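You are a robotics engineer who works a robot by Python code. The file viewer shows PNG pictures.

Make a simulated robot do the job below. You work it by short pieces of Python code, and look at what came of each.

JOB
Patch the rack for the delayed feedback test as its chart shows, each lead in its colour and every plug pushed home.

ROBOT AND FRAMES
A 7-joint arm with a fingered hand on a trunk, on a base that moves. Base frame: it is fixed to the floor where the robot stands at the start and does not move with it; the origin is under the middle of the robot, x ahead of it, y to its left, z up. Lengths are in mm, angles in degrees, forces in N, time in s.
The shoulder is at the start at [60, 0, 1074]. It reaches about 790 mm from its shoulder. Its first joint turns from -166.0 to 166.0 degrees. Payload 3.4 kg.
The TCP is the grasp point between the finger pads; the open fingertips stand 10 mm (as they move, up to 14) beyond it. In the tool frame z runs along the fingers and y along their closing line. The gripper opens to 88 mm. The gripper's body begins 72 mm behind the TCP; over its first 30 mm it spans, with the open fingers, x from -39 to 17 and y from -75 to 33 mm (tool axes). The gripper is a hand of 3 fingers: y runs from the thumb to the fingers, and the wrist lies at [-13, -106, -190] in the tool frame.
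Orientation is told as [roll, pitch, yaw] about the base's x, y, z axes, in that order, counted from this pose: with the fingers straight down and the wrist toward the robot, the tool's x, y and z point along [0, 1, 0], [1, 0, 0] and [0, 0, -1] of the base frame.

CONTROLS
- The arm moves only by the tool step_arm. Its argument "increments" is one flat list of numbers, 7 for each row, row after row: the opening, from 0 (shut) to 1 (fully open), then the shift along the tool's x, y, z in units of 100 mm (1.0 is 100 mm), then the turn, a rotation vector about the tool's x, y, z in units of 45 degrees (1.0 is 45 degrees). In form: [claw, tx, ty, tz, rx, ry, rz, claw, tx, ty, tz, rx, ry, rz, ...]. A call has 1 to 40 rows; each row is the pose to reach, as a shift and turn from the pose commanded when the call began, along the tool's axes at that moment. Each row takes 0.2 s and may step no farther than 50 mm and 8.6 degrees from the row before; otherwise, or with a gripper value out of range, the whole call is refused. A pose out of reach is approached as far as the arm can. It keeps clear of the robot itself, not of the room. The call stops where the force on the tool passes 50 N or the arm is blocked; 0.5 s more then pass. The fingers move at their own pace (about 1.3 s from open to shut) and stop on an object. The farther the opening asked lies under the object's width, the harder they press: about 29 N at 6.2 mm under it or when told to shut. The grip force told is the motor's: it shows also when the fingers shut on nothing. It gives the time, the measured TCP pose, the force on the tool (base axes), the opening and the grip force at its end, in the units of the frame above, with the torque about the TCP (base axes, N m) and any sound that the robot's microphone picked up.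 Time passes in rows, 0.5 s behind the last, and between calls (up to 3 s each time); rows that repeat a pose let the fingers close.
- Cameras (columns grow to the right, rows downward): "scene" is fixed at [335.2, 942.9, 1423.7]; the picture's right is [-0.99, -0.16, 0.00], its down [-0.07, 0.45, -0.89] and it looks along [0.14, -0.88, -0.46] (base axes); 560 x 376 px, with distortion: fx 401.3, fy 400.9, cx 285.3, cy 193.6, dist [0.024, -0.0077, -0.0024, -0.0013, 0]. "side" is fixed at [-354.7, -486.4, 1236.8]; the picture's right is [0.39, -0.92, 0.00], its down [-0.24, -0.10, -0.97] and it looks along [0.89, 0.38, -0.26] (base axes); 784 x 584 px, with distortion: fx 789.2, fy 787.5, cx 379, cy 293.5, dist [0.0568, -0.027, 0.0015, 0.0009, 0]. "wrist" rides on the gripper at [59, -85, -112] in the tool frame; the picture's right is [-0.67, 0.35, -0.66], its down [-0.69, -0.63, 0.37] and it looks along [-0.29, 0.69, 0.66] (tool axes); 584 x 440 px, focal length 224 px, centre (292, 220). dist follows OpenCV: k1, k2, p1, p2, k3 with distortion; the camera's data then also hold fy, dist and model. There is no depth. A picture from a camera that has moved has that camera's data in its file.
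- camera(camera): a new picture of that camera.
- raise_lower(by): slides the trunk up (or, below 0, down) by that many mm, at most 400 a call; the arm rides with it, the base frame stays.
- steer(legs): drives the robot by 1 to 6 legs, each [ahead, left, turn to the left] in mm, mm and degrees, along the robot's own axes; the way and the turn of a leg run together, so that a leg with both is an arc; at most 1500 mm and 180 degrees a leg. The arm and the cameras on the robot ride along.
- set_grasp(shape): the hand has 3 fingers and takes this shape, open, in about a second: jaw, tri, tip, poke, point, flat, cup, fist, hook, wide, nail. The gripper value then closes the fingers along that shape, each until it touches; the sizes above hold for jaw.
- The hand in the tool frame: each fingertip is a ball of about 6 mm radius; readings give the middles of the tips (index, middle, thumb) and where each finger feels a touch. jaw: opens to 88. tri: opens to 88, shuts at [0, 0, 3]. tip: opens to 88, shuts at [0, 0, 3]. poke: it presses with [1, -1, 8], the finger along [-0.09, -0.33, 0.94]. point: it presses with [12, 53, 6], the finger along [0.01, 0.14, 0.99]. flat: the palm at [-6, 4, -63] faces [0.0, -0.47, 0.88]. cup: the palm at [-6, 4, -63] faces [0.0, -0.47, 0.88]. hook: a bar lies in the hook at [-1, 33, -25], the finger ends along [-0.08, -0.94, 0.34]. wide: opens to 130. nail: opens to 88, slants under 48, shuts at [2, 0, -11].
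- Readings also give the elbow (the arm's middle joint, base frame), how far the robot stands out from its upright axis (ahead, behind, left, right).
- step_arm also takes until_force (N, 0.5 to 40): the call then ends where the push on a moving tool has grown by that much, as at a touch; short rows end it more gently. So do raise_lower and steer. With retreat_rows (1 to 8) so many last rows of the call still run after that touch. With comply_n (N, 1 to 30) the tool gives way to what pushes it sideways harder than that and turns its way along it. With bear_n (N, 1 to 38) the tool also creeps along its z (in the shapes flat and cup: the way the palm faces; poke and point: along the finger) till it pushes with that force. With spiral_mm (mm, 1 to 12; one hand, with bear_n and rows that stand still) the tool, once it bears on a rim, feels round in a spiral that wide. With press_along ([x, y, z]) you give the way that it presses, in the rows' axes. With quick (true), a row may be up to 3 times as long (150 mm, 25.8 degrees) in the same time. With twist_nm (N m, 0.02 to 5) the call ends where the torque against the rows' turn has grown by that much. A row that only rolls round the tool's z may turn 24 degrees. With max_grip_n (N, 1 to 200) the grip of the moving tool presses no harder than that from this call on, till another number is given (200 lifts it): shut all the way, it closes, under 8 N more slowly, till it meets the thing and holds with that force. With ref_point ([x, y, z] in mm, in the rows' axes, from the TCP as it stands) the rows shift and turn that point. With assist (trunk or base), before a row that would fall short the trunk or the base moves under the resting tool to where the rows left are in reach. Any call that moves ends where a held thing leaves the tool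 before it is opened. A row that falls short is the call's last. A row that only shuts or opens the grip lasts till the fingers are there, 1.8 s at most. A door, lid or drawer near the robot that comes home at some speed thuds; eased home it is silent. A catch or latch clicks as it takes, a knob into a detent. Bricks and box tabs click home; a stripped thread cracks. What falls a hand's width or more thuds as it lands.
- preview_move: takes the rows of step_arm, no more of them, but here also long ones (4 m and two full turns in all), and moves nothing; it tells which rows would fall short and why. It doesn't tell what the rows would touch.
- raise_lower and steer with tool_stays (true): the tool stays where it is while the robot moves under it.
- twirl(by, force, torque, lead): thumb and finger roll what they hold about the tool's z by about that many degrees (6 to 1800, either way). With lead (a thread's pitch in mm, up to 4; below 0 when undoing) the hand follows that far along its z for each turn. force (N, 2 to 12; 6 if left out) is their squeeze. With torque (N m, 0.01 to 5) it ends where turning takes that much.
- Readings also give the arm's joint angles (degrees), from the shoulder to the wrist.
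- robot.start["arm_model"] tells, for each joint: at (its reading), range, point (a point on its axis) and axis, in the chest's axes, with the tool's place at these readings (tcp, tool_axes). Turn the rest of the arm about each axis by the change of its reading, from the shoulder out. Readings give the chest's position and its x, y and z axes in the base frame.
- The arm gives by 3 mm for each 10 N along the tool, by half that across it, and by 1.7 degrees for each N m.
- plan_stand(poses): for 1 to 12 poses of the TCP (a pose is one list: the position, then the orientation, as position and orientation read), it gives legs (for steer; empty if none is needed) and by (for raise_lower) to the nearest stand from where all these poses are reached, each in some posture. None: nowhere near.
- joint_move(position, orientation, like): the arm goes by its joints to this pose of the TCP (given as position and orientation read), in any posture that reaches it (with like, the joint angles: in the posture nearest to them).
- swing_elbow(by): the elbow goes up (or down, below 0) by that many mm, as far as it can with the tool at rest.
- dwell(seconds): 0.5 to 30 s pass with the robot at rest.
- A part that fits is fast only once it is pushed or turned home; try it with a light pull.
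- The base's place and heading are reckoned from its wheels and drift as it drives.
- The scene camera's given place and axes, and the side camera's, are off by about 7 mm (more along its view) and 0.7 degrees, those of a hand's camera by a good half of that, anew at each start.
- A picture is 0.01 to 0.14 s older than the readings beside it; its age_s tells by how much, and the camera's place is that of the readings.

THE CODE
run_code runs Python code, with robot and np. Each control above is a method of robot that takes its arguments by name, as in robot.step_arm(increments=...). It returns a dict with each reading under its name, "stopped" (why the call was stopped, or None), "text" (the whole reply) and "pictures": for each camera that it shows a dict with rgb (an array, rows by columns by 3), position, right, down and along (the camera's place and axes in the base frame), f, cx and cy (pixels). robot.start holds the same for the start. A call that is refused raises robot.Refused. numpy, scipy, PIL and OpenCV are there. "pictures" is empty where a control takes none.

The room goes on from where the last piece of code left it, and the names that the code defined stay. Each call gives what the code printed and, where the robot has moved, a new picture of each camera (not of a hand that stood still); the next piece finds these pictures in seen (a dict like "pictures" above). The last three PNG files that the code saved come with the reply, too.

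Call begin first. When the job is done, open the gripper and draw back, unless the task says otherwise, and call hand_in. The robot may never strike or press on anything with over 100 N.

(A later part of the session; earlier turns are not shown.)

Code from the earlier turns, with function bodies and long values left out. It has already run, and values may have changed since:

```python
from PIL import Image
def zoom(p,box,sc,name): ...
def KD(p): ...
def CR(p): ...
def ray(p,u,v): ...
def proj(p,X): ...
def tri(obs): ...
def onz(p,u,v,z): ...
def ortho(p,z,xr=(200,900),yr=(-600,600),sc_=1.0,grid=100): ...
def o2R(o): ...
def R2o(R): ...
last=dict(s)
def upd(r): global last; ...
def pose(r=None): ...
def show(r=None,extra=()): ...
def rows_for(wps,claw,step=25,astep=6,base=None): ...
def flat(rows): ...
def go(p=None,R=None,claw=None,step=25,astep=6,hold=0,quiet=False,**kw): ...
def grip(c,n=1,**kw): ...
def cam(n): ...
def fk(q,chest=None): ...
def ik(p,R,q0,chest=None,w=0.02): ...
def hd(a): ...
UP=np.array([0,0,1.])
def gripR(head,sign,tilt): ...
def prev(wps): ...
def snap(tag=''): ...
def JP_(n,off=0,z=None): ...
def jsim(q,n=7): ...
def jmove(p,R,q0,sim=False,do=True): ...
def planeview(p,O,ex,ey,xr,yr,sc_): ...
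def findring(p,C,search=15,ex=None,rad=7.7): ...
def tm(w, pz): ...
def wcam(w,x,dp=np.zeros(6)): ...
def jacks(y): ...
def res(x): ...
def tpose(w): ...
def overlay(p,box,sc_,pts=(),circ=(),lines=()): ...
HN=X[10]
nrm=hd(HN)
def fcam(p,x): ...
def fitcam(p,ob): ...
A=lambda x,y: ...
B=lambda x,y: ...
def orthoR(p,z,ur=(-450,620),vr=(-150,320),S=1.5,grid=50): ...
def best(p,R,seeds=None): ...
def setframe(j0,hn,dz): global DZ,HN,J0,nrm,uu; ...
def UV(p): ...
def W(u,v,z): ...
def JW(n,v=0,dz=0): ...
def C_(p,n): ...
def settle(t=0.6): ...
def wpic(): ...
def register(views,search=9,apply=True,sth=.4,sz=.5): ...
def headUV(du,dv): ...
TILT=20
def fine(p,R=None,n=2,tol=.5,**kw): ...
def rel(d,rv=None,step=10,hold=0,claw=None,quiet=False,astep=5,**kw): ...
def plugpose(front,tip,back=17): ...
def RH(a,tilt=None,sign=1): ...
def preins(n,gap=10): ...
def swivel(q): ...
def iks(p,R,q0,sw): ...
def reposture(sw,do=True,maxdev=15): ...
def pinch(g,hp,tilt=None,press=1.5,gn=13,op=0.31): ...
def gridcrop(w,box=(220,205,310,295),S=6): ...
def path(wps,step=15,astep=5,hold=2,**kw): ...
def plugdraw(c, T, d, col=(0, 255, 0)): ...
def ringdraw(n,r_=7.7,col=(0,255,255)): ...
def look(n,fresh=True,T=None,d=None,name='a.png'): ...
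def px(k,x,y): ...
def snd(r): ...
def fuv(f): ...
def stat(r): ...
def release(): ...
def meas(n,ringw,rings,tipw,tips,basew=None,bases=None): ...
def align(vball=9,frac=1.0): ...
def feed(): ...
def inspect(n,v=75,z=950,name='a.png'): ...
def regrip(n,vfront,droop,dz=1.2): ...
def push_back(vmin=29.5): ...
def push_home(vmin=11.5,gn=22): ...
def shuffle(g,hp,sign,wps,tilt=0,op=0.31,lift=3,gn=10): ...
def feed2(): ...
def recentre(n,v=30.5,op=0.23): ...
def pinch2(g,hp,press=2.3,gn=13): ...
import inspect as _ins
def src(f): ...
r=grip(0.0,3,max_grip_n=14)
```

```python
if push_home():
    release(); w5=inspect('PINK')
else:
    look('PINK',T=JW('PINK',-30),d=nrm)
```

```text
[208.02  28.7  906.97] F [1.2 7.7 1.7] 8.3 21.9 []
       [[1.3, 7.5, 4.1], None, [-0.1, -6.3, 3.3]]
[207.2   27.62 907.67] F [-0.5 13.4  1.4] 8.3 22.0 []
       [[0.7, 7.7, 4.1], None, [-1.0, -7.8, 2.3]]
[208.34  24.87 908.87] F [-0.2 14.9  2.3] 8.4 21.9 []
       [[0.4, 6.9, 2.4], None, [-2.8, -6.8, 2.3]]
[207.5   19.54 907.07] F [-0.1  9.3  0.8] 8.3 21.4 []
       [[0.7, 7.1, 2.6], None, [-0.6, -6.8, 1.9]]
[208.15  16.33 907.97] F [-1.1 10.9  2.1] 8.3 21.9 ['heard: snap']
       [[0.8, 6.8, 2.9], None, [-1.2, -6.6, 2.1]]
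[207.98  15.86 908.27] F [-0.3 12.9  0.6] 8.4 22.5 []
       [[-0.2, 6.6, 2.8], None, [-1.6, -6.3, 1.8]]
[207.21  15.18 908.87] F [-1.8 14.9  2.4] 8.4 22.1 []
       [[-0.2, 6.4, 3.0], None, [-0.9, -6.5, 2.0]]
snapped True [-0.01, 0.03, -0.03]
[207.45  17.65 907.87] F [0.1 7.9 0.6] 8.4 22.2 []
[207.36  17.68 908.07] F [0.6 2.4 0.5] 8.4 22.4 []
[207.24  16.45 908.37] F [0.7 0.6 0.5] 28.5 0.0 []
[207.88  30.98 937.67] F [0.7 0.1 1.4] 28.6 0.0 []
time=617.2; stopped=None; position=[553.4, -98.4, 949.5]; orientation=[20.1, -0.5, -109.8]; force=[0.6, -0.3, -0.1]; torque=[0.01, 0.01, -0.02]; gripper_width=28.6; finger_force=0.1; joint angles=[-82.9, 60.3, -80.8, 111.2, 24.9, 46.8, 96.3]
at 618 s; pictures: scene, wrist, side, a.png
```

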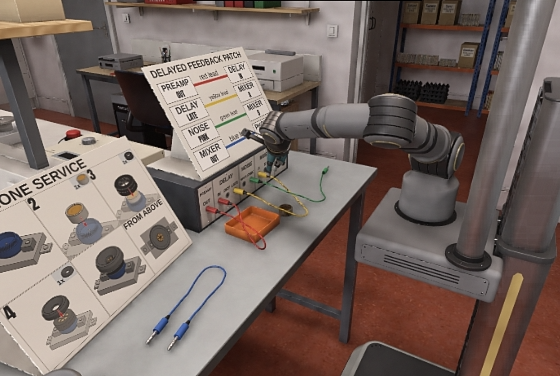

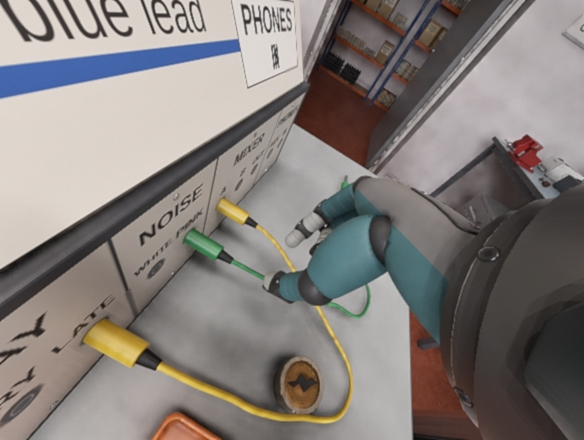

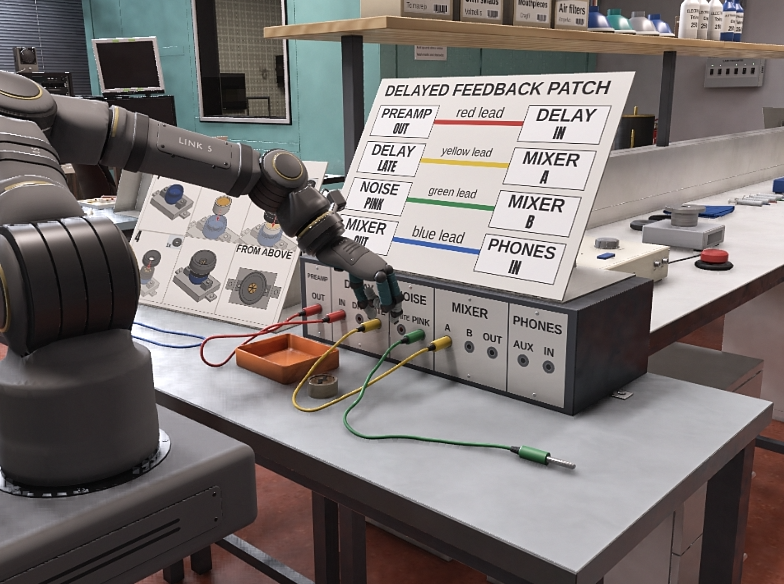

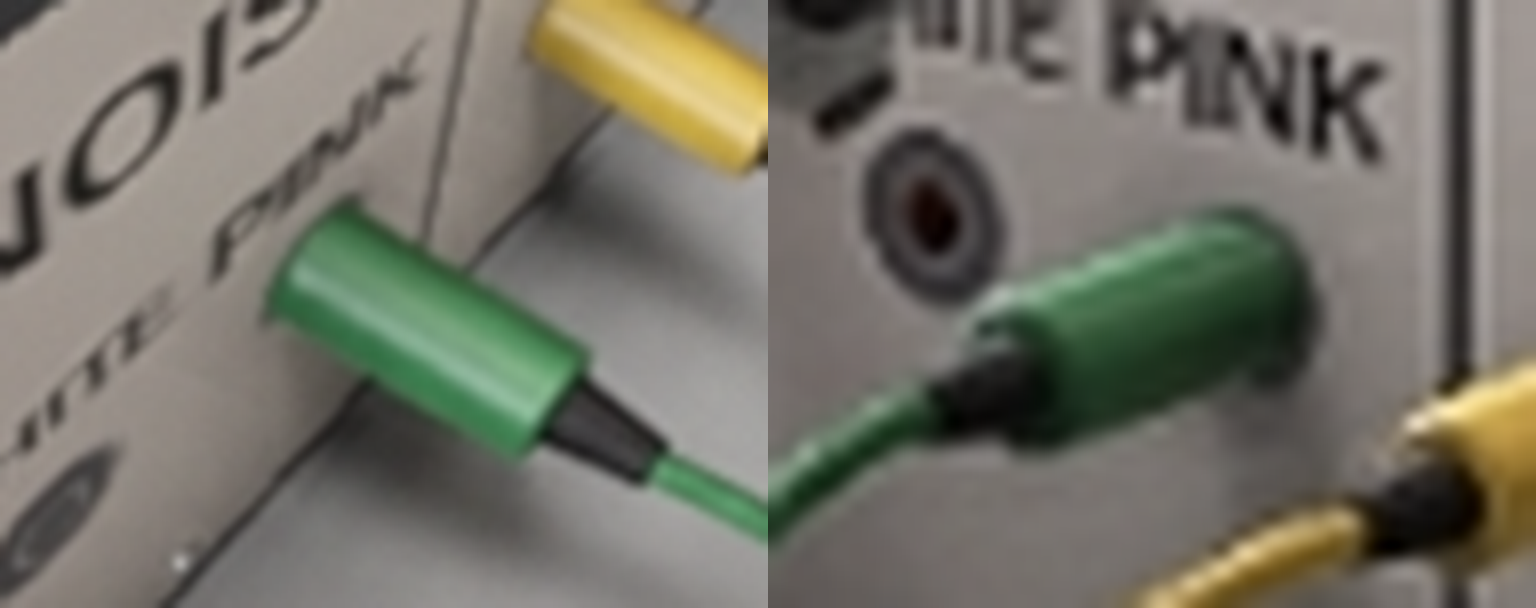

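```python
s=C_(seen['side'],'side')
Image.fromarray(orthoR(s,858,(150,620),(-20,300),2.5,50)).save('a.png')
prev([(W(300,130,975),RH(-20)),(W(480,150,950),RH(-80)),(W(480,150,865),RH(-80))])
```

```text
every row is in reach
fingertips at the last pose, as now bent (base frame): [[371.0, -332.0, 862.0], [396.0, -313.0, 900.0], [409.0, -337.0, 863.0]]
at 618 s; pictures: scene, wrist, side, a.png
```

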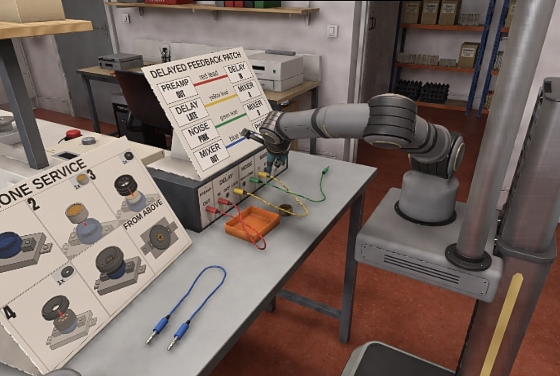

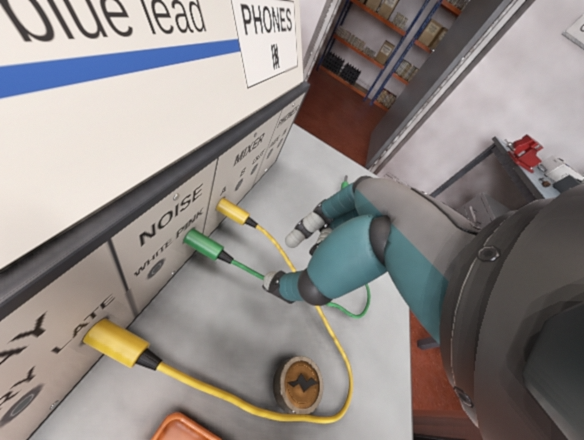

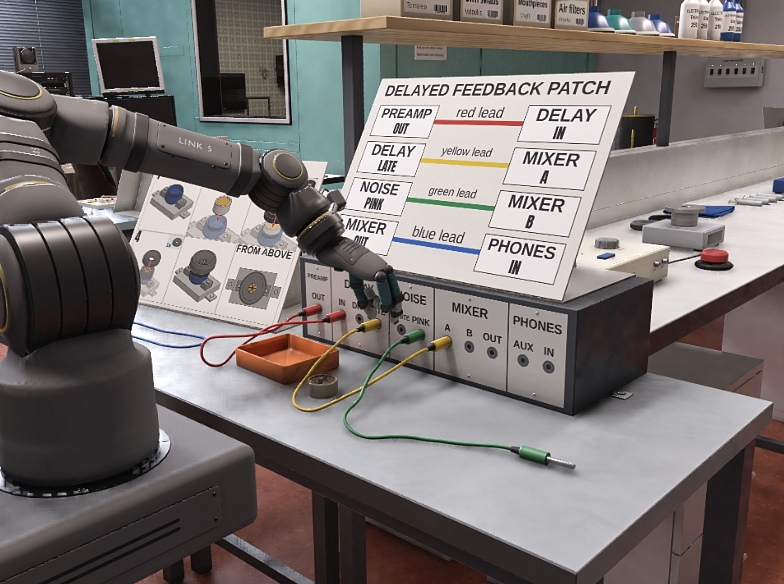

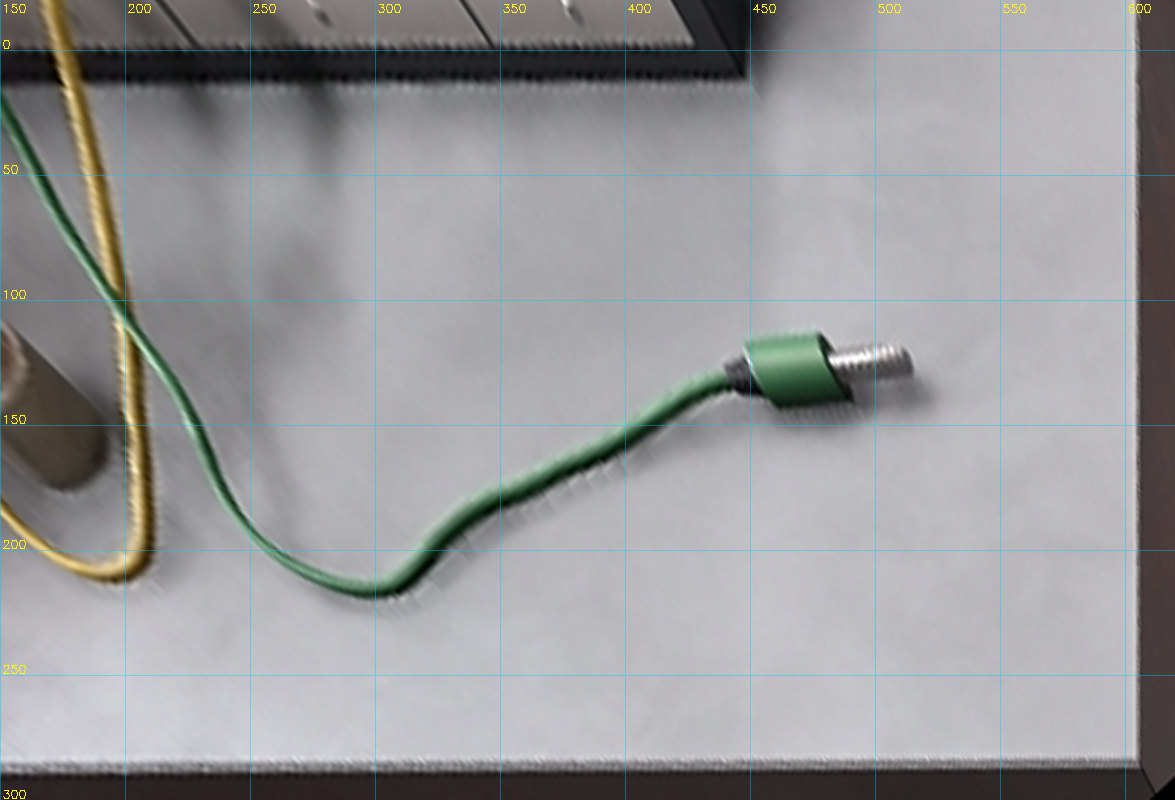

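```python
r=go(W(330,130,985),RH(20,10),step=20,claw=0.31)
r=go(W(468,128,975),RH(97,0),step=15,astep=5)
r=go(W(468,128,925),RH(97,0),step=15); settle(); w2=wpic()
Image.fromarray(orthoR(w2,858,(410,540),(85,175),8,10)).save('a.png')
```

```text
time=619.8; stopped=None; position=[459.0, -197.8, 985.7]; orientation=[10.4, 0.2, -89.7]; force=[-1.3, 0.4, -0.2]; torque=[0.01, 0.0, -0.01]; gripper_width=29.5; finger_force=0.1; joint angles=[-83.6, 34.0, -95.9, 130.0, 11.1, 27.6, 59.6]
time=624.1; stopped=None; position=[415.0, -329.6, 973.4]; orientation=[-0.1, 0.3, -12.9]; force=[-1.0, 0.2, 0.7]; torque=[-0.02, 0.04, 0.03]; gripper_width=29.5; finger_force=0.0; joint angles=[-77.0, -38.3, -106.1, 111.0, -19.7, 30.3, -34.4]
time=625.5; stopped=None; position=[414.6, -327.5, 925.4]; orientation=[-0.1, -0.1, -12.6]; force=[-0.3, 0.0, 0.3]; torque=[-0.01, 0.01, 0.0]; gripper_width=29.5; finger_force=0.1; joint angles=[-81.4, -42.3, -113.1, 113.6, -23.5, 23.1, -34.5]
at 626 s; pictures: scene, wrist, side, a.png
```

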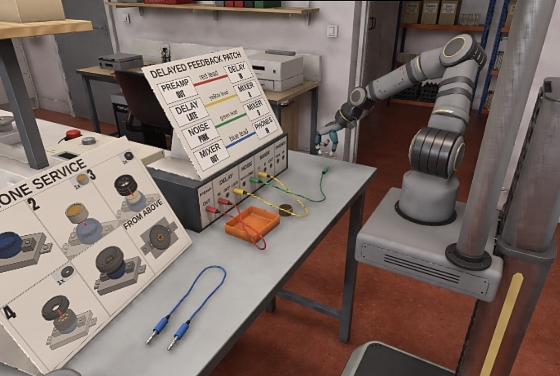

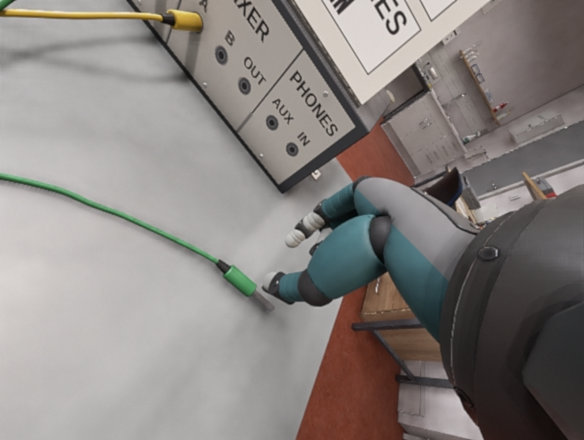

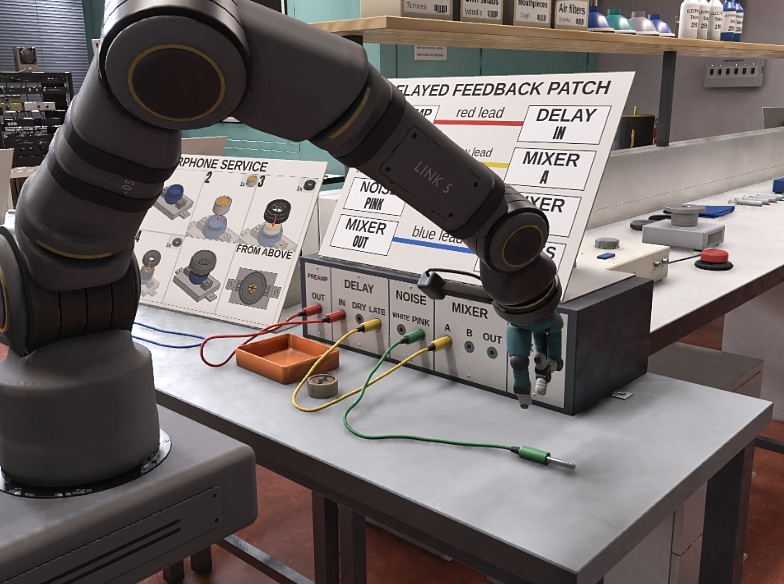

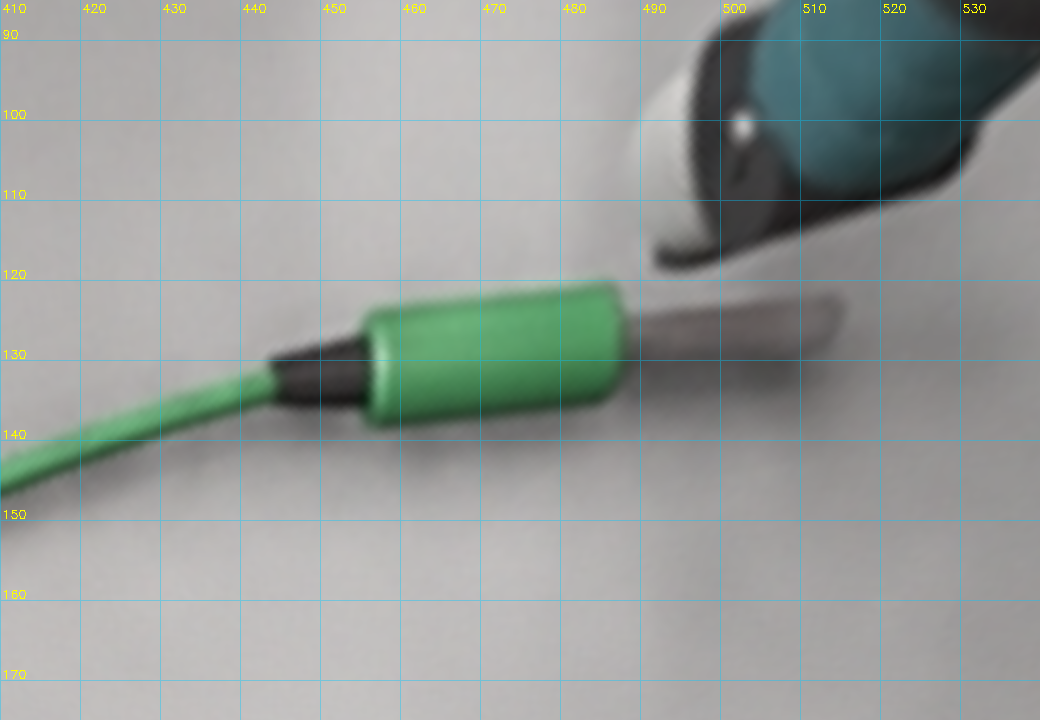

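```python
g,hp=plugpose((486,127.6),(515,124.6),back=15); print(g,hp-HN)
go(W(*g,895),gripR(hp,-1,0),step=10,claw=0.31)
ok=shuffle(g,hp,-1,[(468,155,1,-78),(458,180,1,-70)]); print(ok); show()
settle(); w2=wpic()
Image.fromarray(orthoR(w2,858,(400,530),(130,220),8,10)).save('a.png')
```

```text
[471.08 129.14] -84.0938588862295
time=627.2; stopped=None; position=[413.9, -332.5, 894.8]; orientation=[0.0, -0.1, -13.8]; force=[0.1, 0.3, 0.5]; torque=[0.02, 0.02, 0.03]; gripper_width=29.5; finger_force=0.0; joint angles=[-85.5, -45.2, -119.0, 113.3, -25.9, 18.8, -33.8]
time=631.0; stopped=stopped in row 11: the force on the tool changed by as much as was asked; the commanded pose now lies on the row's line, as far along as the tool got; position=[413.5, -329.2, 859.7]; orientation=[-0.1, -0.1, -13.8]; force=[0.0, 0.0, 0.3]; torque=[0.02, 0.0, 0.03]; gripper_width=23.1; finger_force=6.1; joint angles=[-89.5, -48.5, -124.8, 113.5, -28.5, 13.8, -33.6]
   uvz [469.38 129.16 859.57]
time=632.5; stopped=None; position=[413.2, -329.0, 860.0]; orientation=[-0.1, -0.1, -13.8]; force=[-0.1, 0.6, 0.4]; torque=[-0.05, -0.01, 0.0]; gripper_width=14.0; finger_force=10.0; joint angles=[-89.4, -48.5, -124.7, 113.6, -28.5, 13.8, -33.6]; fingertips=[[1.1, 11.2, 3.0], [-7.9, -2.1, -48.9], [0.6, -11.1, 2.6]]; touch=[[1.7, 6.8, 1.7], None, [1.0, -7.5, 1.7]]
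time=634.9; stopped=None; position=[368.9, -301.3, 860.6]; orientation=[0.2, -0.2, 0.4]; force=[0.4, 0.7, -0.3]; torque=[-0.01, -0.01, -0.02]; gripper_width=14.3; finger_force=10.3; joint angles=[-73.6, -56.0, -114.1, 118.5, -32.0, 24.8, -50.3]
   uvz [458.18 180.57 860.47]
time=637.7; stopped=None; position=[368.9, -302.4, 905.7]; orientation=[0.3, -0.1, 0.5]; force=[0.0, -0.1, -0.3]; torque=[0.02, 0.0, 0.0]; gripper_width=27.5; finger_force=0.0; joint angles=[-69.1, -52.2, -106.4, 118.5, -28.5, 30.6, -49.3]
   uvz [459.21 180.19 905.57]
True
time=637.7; stopped=None; position=[368.9, -302.4, 905.7]; orientation=[0.3, -0.1, 0.5]; force=[0.0, -0.1, -0.3]; torque=[0.02, 0.0, 0.0]; gripper_width=27.5; finger_force=0.0; joint angles=[-69.1, -52.2, -106.4, 118.5, -28.5, 30.6, -49.3]
at 638 s; pictures: scene, wrist, side, a.png
```

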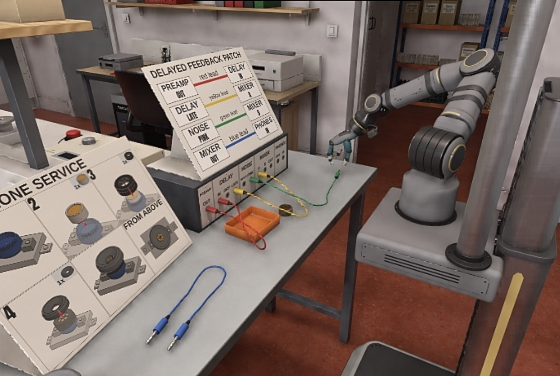

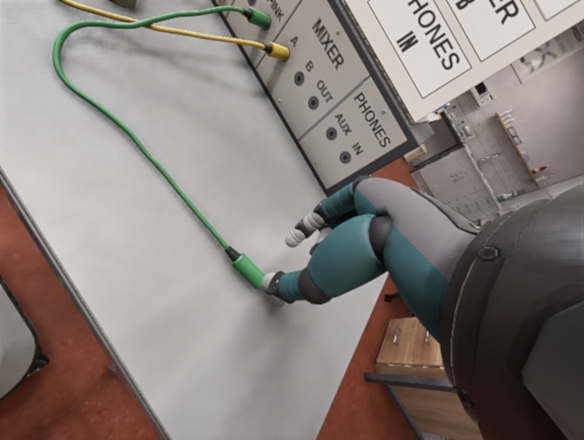

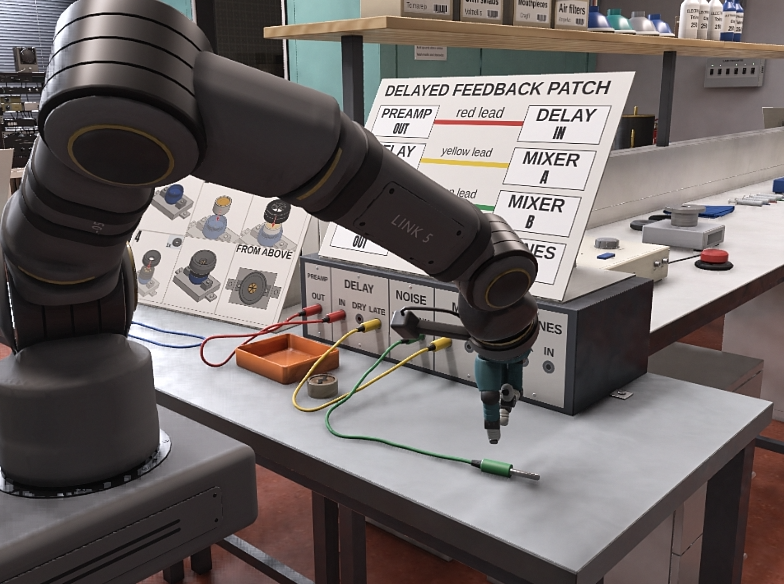

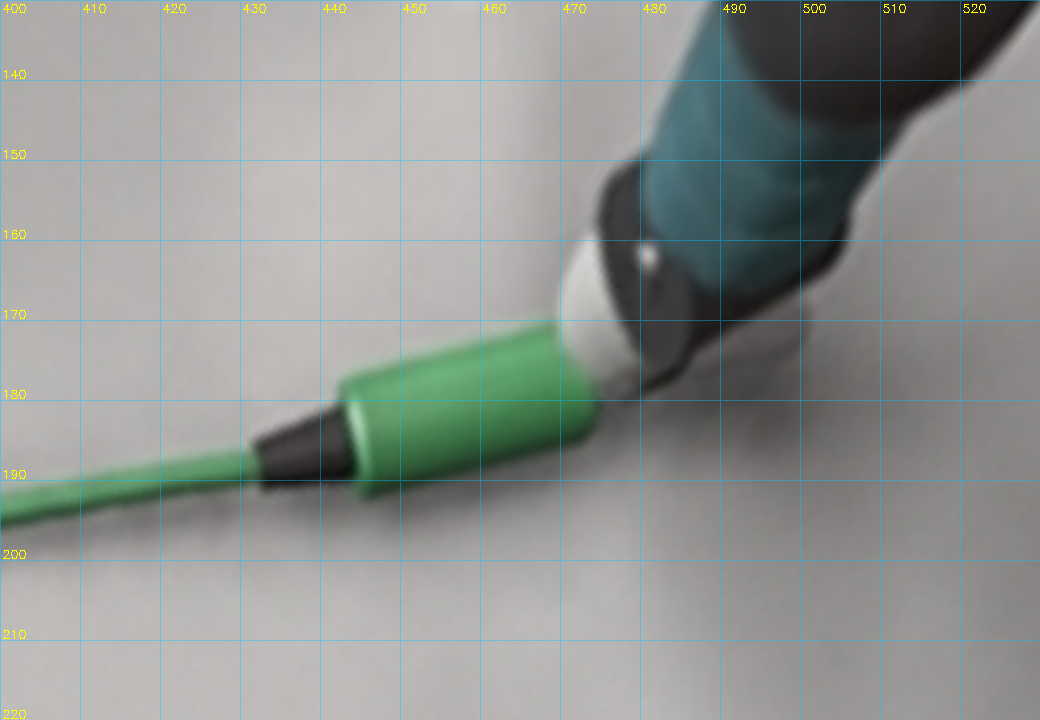

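```python
r=go(W(468,140,985),RH(97,0),step=15,astep=5)
r=go(W(400,130,990),RH(20,10),step=15,astep=5)
print('swivel',swivel(np.array(last['joint angles'])),UV(last['elbow']))
r=go(W(440,170,975),RH(-30),step=15,astep=5)
print('swivel',swivel(np.array(last['joint angles'])),UV(last['elbow']))
prev([(W(456,181,930),RH(-75)),(W(456,181,858),RH(-75))])
```

```text
time=640.0; stopped=None; position=[404.4, -323.6, 983.6]; orientation=[0.0, 0.1, -12.9]; force=[1.1, -1.1, 0.1]; torque=[0.0, -0.01, -0.02]; gripper_width=27.5; finger_force=0.2; joint angles=[-71.6, -38.6, -100.9, 112.8, -21.3, 32.1, -33.0]
time=644.0; stopped=None; position=[436.4, -263.2, 991.1]; orientation=[10.0, -0.1, -89.6]; force=[0.7, -0.2, 0.1]; torque=[-0.01, 0.03, 0.02]; gripper_width=27.5; finger_force=0.2; joint angles=[-88.9, -5.2, -101.5, 127.0, -58.2, 36.2, 103.2]
swivel -5.31247376323927 [ 271.24  471.24 1337.67]
time=646.7; stopped=None; position=[386.5, -287.1, 974.7]; orientation=[19.9, -0.2, -139.8]; force=[0.8, 0.1, -0.1]; torque=[-0.03, -0.03, -0.01]; gripper_width=27.5; finger_force=0.1; joint angles=[-108.6, -19.1, -115.9, 122.9, -66.6, 68.3, 156.3]
swivel -17.479621726588643 [ 325.31  443.99 1324.17]
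would fall short: row 3, 4 (row 3: joint 3, 7 at its end (1 is at the shoulder); short by 17.0 mm and 14.0 degrees; another posture of the arm reaches the last pose; with assist the robot looks for a place from which the rows are in reach)
fingertips at the last pose, as now bent (base frame): [[348.0, -301.0, 856.0], [372.0, -279.0, 893.0], [388.0, -303.0, 856.0]]
at 647 s; pictures: scene, wrist, side
```

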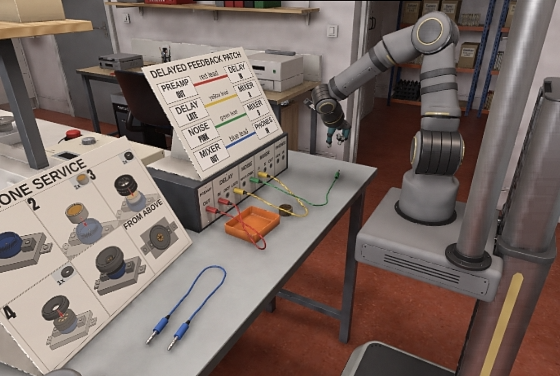

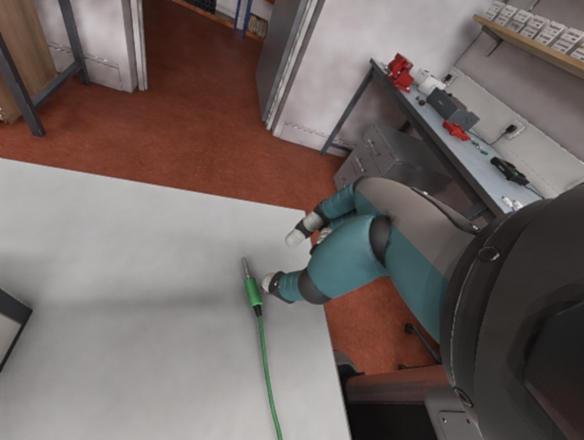

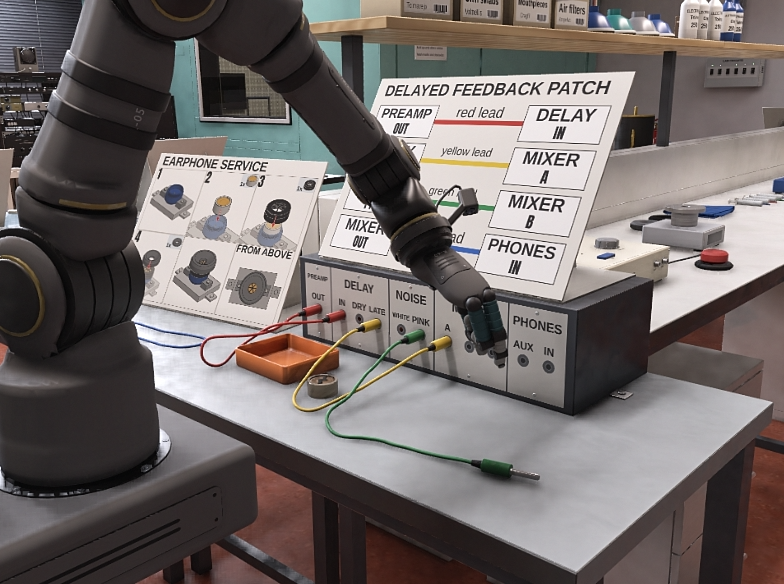

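```python
reposture(50,do=False)
```

```text
ik stops at -3.5867584299380386 [-136.39  -10.77 -147.    122.93  -57.68   60.04  151.47]
   [-136.  -11. -147.  123.  -58.   60.  151.] -6
at 647 s; pictures: none, as the robot has not moved
```

```python
def jsimU(q,n=7):
    qc=np.array(last['joint angles'])
    for t in np.linspace(0,1,n):
        a=fk(qc+(q-qc)*t); c=a[0]+a[1]@np.array([59,-85,-112]); print('  tcp',UV(a[0]).round(0),'cam',UV(c).round(0),'wrist',UV(a[2][5]).round(0),'elbow',UV(a[2][3]).round(0))
P=W(420,180,1000); R_=RH(-20)
q,e=iks(P,R_,np.array([-83.6,45,-90,125,11,40,90.]),50); print(q,e); jsimU(q)
```

```text
[-72.99  47.63 -99.41 130.01  16.57  38.52  84.46] 0.00017649044484462092
  tcp [440. 169. 975.] cam [ 375.  111. 1100.] wrist [ 310.  182. 1149.] elbow [ 324.  442. 1321.]
  tcp [430. 185. 994.] cam [ 372.  124. 1122.] wrist [ 311.  194. 1176.] elbow [ 281.  461. 1336.]
  tcp [ 417.  195. 1007.] cam [ 364.  134. 1137.] wrist [ 306.  205. 1195.] elbow [ 234.  471. 1341.]
  tcp [ 406.  196. 1013.] cam [ 354.  139. 1145.] wrist [ 300.  212. 1203.] elbow [ 185.  471. 1335.]
  tcp [ 401.  193. 1013.] cam [ 345.  139. 1145.] wrist [ 294.  216. 1201.] elbow [ 139.  461. 1319.]
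  tcp [ 405.  186. 1008.] cam [ 342.  137. 1138.] wrist [ 291.  216. 1191.] elbow [ 100.  441. 1294.]
  tcp [ 420.  180. 1000.] cam [ 346.  135. 1125.] wrist [ 294.  216. 1174.] elbow [  69.  415. 1260.]
at 647 s; pictures: none, as the robot has not moved
```

```python
r=jmove(P,R_,q)
prev([(W(456,181,930),RH(-75)),(W(456,181,858),RH(-75))])
r=go(W(456,181,930),RH(-75),step=15); settle(); w2=wpic()
print('elbow',UV(last['elbow']))
Image.fromarray(orthoR(w2,858,(400,530),(130,220),8,10)).save('a.png')
```

```text
ik [-72.99  47.63 -99.41 130.01  16.57  38.52  84.46] 0.0
time=649.6; stopped=None; position=[380.8, -266.2, 999.9]; orientation=[20.2, 0.3, -129.7]; force=[0.7, 0.9, -0.4]; torque=[0.01, 0.01, -0.03]; gripper_width=27.5; finger_force=0.1; joint angles=[-72.8, 47.3, -99.4, 129.9, 16.6, 38.5, 84.4]
every row is in reach
fingertips at the last pose, as now bent (base frame): [[350.0, -299.0, 856.0], [375.0, -278.0, 893.0], [390.0, -301.0, 856.0]]
time=652.0; stopped=None; position=[370.8, -300.5, 930.5]; orientation=[20.5, -0.6, 175.4]; force=[-0.3, 0.4, 0.1]; torque=[0.03, -0.01, -0.01]; gripper_width=27.5; finger_force=0.1; joint angles=[-38.2, 70.2, -79.4, 99.4, 28.4, 75.7, 125.1]
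elbow [ 109.47  292.14 1164.97]
at 653 s; pictures: scene, wrist, side, a.png
```

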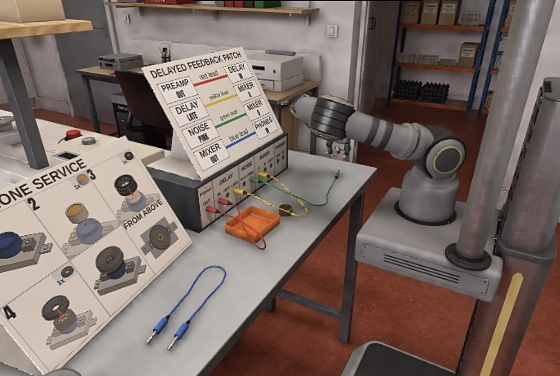

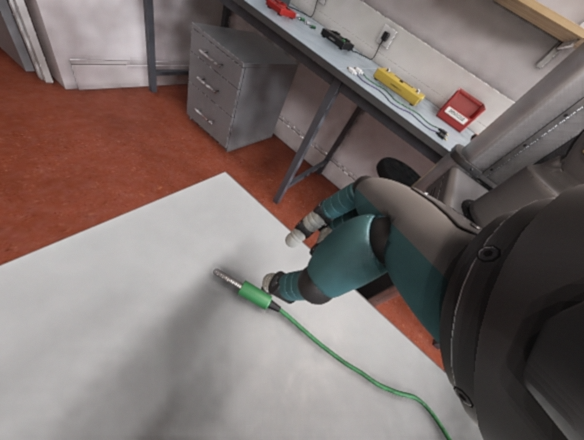

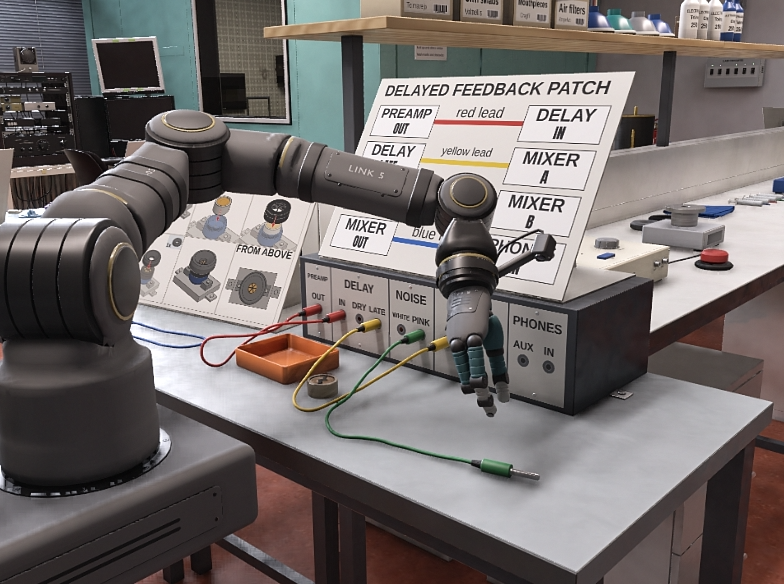

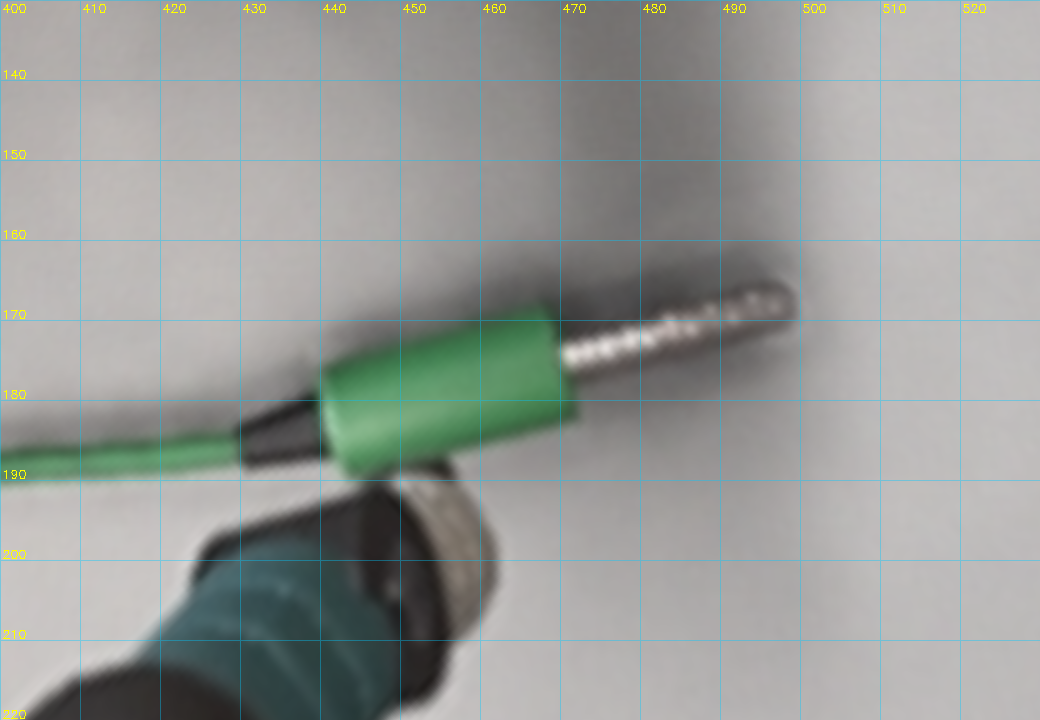

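```python
g,hp=plugpose((470,175.4),(499.5,167.6),back=18.5); print(g,hp-HN)
r=go(W(*g,895),gripR(hp,1,TILT),step=10,claw=0.31)
if pinch2(g,hp):
    path([(W(430,165,900),RH(-60)),(W(330,110,915),RH(-15)),preins('B',14)],step=12,astep=4,hold=3)
    look('B')
```

```text
[452.11 180.13] -75.18953636714544
time=653.8; stopped=None; position=[371.3, -294.3, 895.0]; orientation=[19.8, 0.1, 175.0]; force=[-0.1, 0.6, 0.2]; torque=[0.01, 0.0, -0.01]; gripper_width=27.5; finger_force=0.2; joint angles=[-37.9, 73.2, -76.2, 100.3, 32.4, 73.3, 126.4]
time=657.7; stopped=stopped in row 11: the force on the tool changed by as much as was asked; the commanded pose now lies on the row's line, as far along as the tool got; position=[371.6, -295.1, 860.7]; orientation=[19.8, 0.2, 175.0]; force=[-0.4, 0.1, 0.3]; torque=[-0.01, 0.03, 0.02]; gripper_width=30.0; finger_force=0.0; joint angles=[-36.1, 76.1, -72.2, 99.2, 34.8, 70.4, 128.2]
   uvz [451.43 180.12 860.57]
touch None aim [452.11 180.13]
pressed [0.46, -0.15, 2.73] [[-4.0, 20.5, 10.5], None, [-5.2, -25.0, 9.6]] [452.8  179.2  860.77]
time=661.1; stopped=None; position=[372.3, -296.4, 859.1]; orientation=[19.8, 0.3, 175.0]; force=[0.5, -0.6, 2.9]; torque=[-0.01, -0.06, 0.03]; gripper_width=10.1; finger_force=12.8; joint angles=[-36.0, 76.2, -72.1, 99.3, 34.9, 70.2, 128.2]; fingertips=[[0.9, 7.3, 2.5], [-7.8, -2.7, -46.3], [1.4, -13.3, 2.5]]; touch=[[1.1, 4.7, 4.1], None, [0.2, -9.0, 2.9]]
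[452.42 179.02 858.97]
time=662.1; stopped=None; position=[371.7, -295.5, 869.6]; orientation=[19.7, 0.2, 175.0]; force=[-0.8, -0.3, -0.1]; torque=[-0.01, 0.03, -0.02]; gripper_width=9.0; finger_force=5.3; joint angles=[-36.4, 75.1, -73.2, 99.7, 34.0, 71.0, 127.7]; fingertips=[[0.7, 9.5, 4.6], [-8.1, -1.8, -48.8], [0.2, -13.0, 1.9]]; touch=[[0.1, 5.2, 4.3], None, [0.6, -8.1, 2.8]]
time=667.1; stopped=None; position=[537.3, -183.1, 909.1]; orientation=[20.1, 0.1, -109.8]; force=[0.6, 0.2, 0.3]; torque=[-0.03, 0.01, 0.01]; gripper_width=9.1; finger_force=5.9; joint angles=[-67.0, 56.6, -71.8, 114.4, 23.7, 31.4, 90.6]
   uvz [290.06  61.96 908.97]
drawn tip rel. jack u,v,z [ 0.06 14.54  0.77] yaw -0.08428267047419141 pitch 0.06995385460552056
at 667 s; pictures: scene, wrist, side, a.png
```

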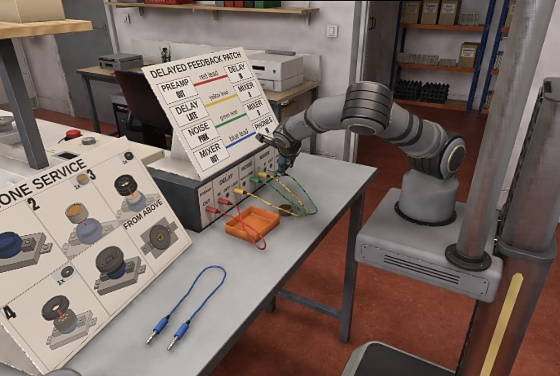

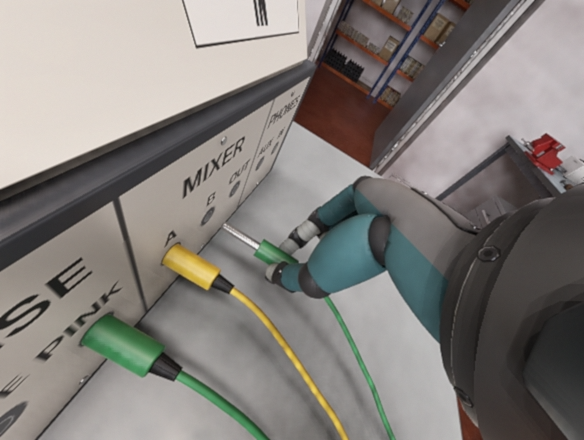

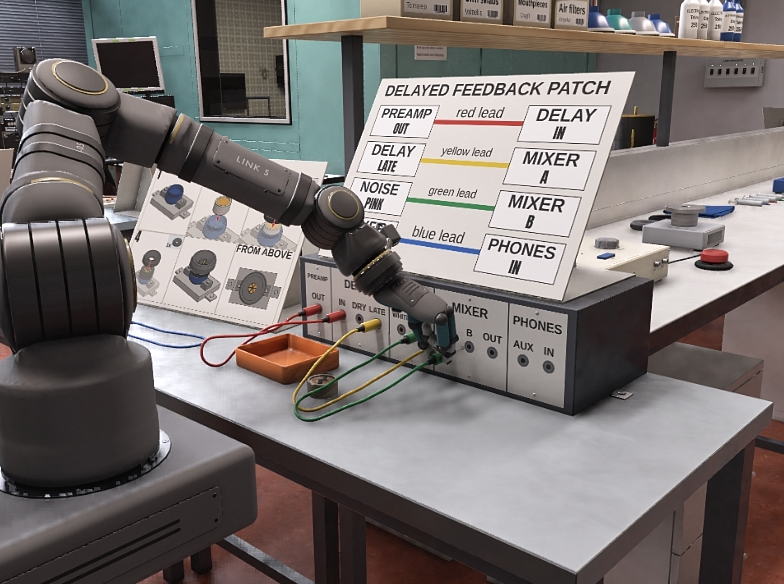

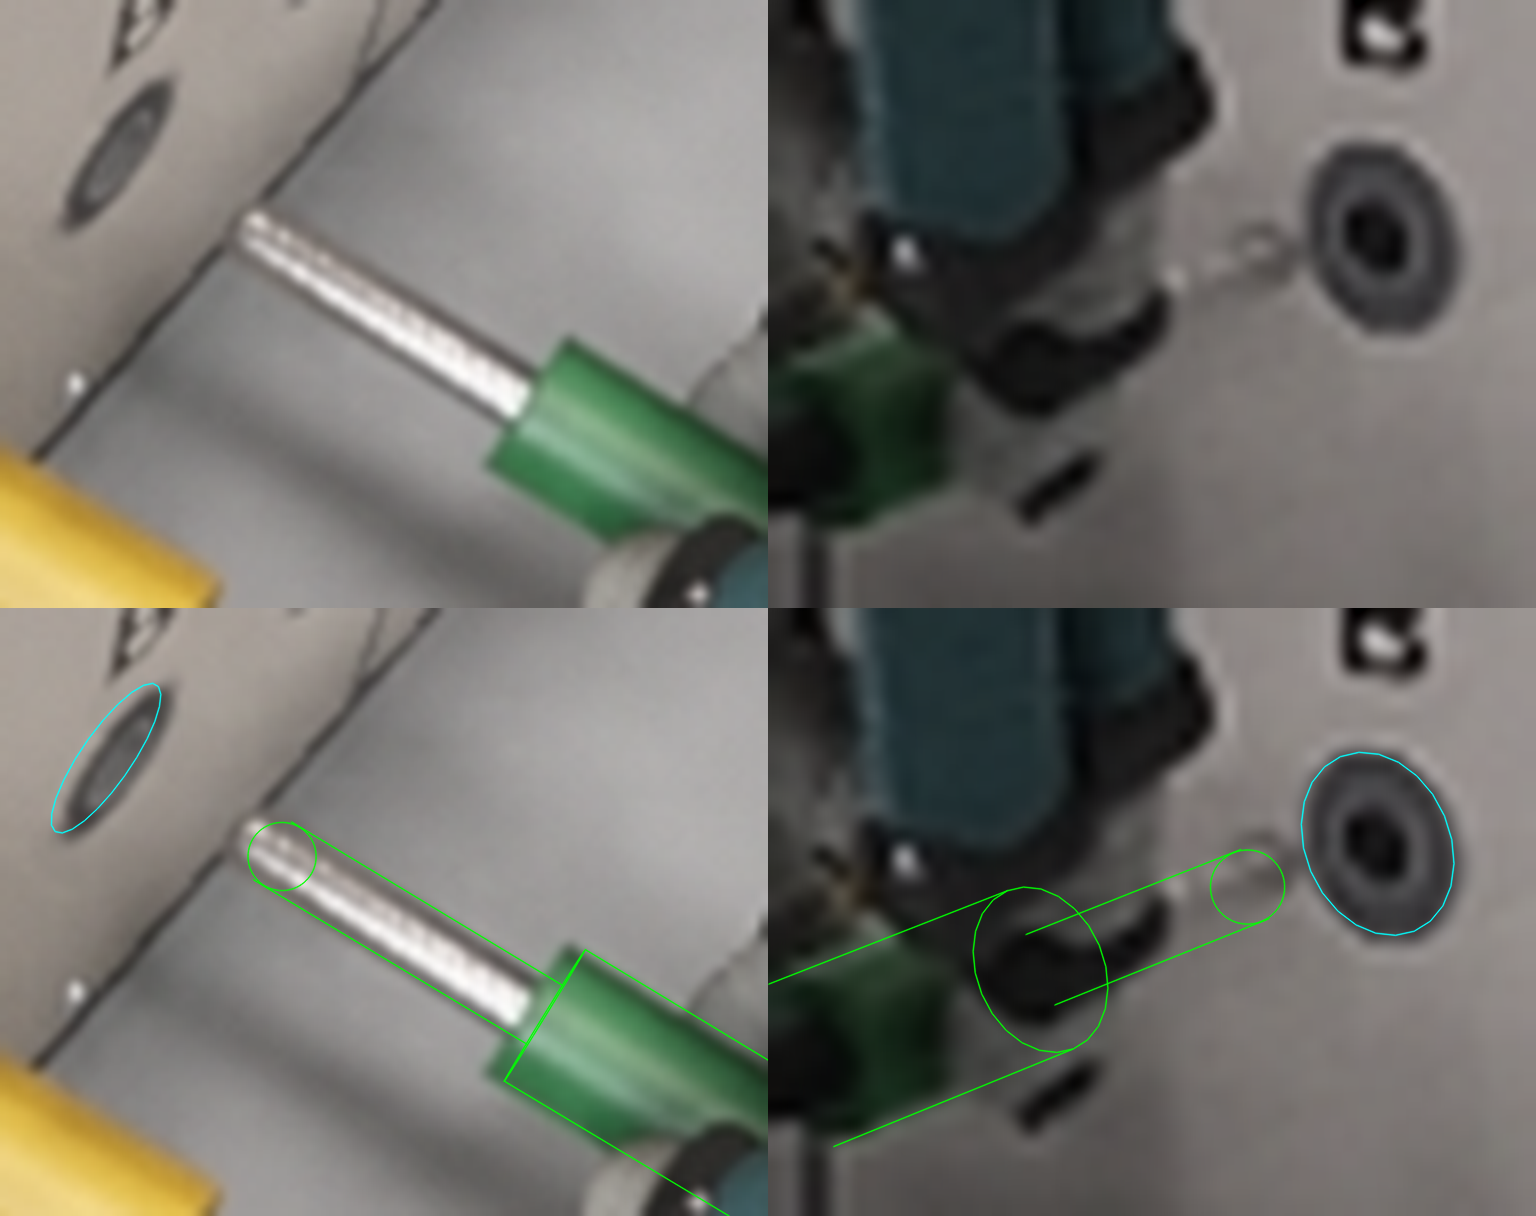

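```python
meas('B',(117,155),(1382,238),(264,236),(1262,256)); align(); print(feed2()); look('B')
```

```text
tip ball rel [-0.83 15.05  2.1 ] [0.04 0.04]
time=670.6; stopped=stopped in row 11: the force on the tool changed by as much as was asked; the commanded pose now lies on the row's line, as far along as the tool got; position=[558.9, -190.5, 907.0]; orientation=[19.8, -0.3, -109.8]; force=[-0.4, 0.9, 0.4]; torque=[0.06, 0.02, 0.02]; gripper_width=9.0; finger_force=7.6; joint angles=[-62.3, 58.9, -69.8, 108.0, 23.9, 33.6, 90.7]
   uvz [289.74  39.13 906.87]
first stop [289.74  39.13 906.87] [[0.3, 5.0, 2.8], None, [1.2, -8.0, 3.2]]
[291.3   36.97 906.87] F [0.8 3.4 0.6] 9.4 13.3 []
       [[0.9, 5.4, 2.5], None, [1.6, -9.2, 2.7]]
[290.95  33.91 907.07] F [0.1 5.8 0.6] 9.1 12.9 []
       [[2.8, 4.5, 3.0], None, [1.0, -9.2, 3.0]]
[290.89  31.38 906.17] F [-0.7  8.7  1.3] 9.0 13.0 []
       [[3.2, 4.6, 2.9], None, [1.5, -9.7, 2.6]]
True
drawn tip rel. jack u,v,z [  3.09 -15.59  -2.28] yaw -0.2890008902620145 pitch -0.458106391793718
at 673 s; pictures: scene, wrist, side, a.png
```

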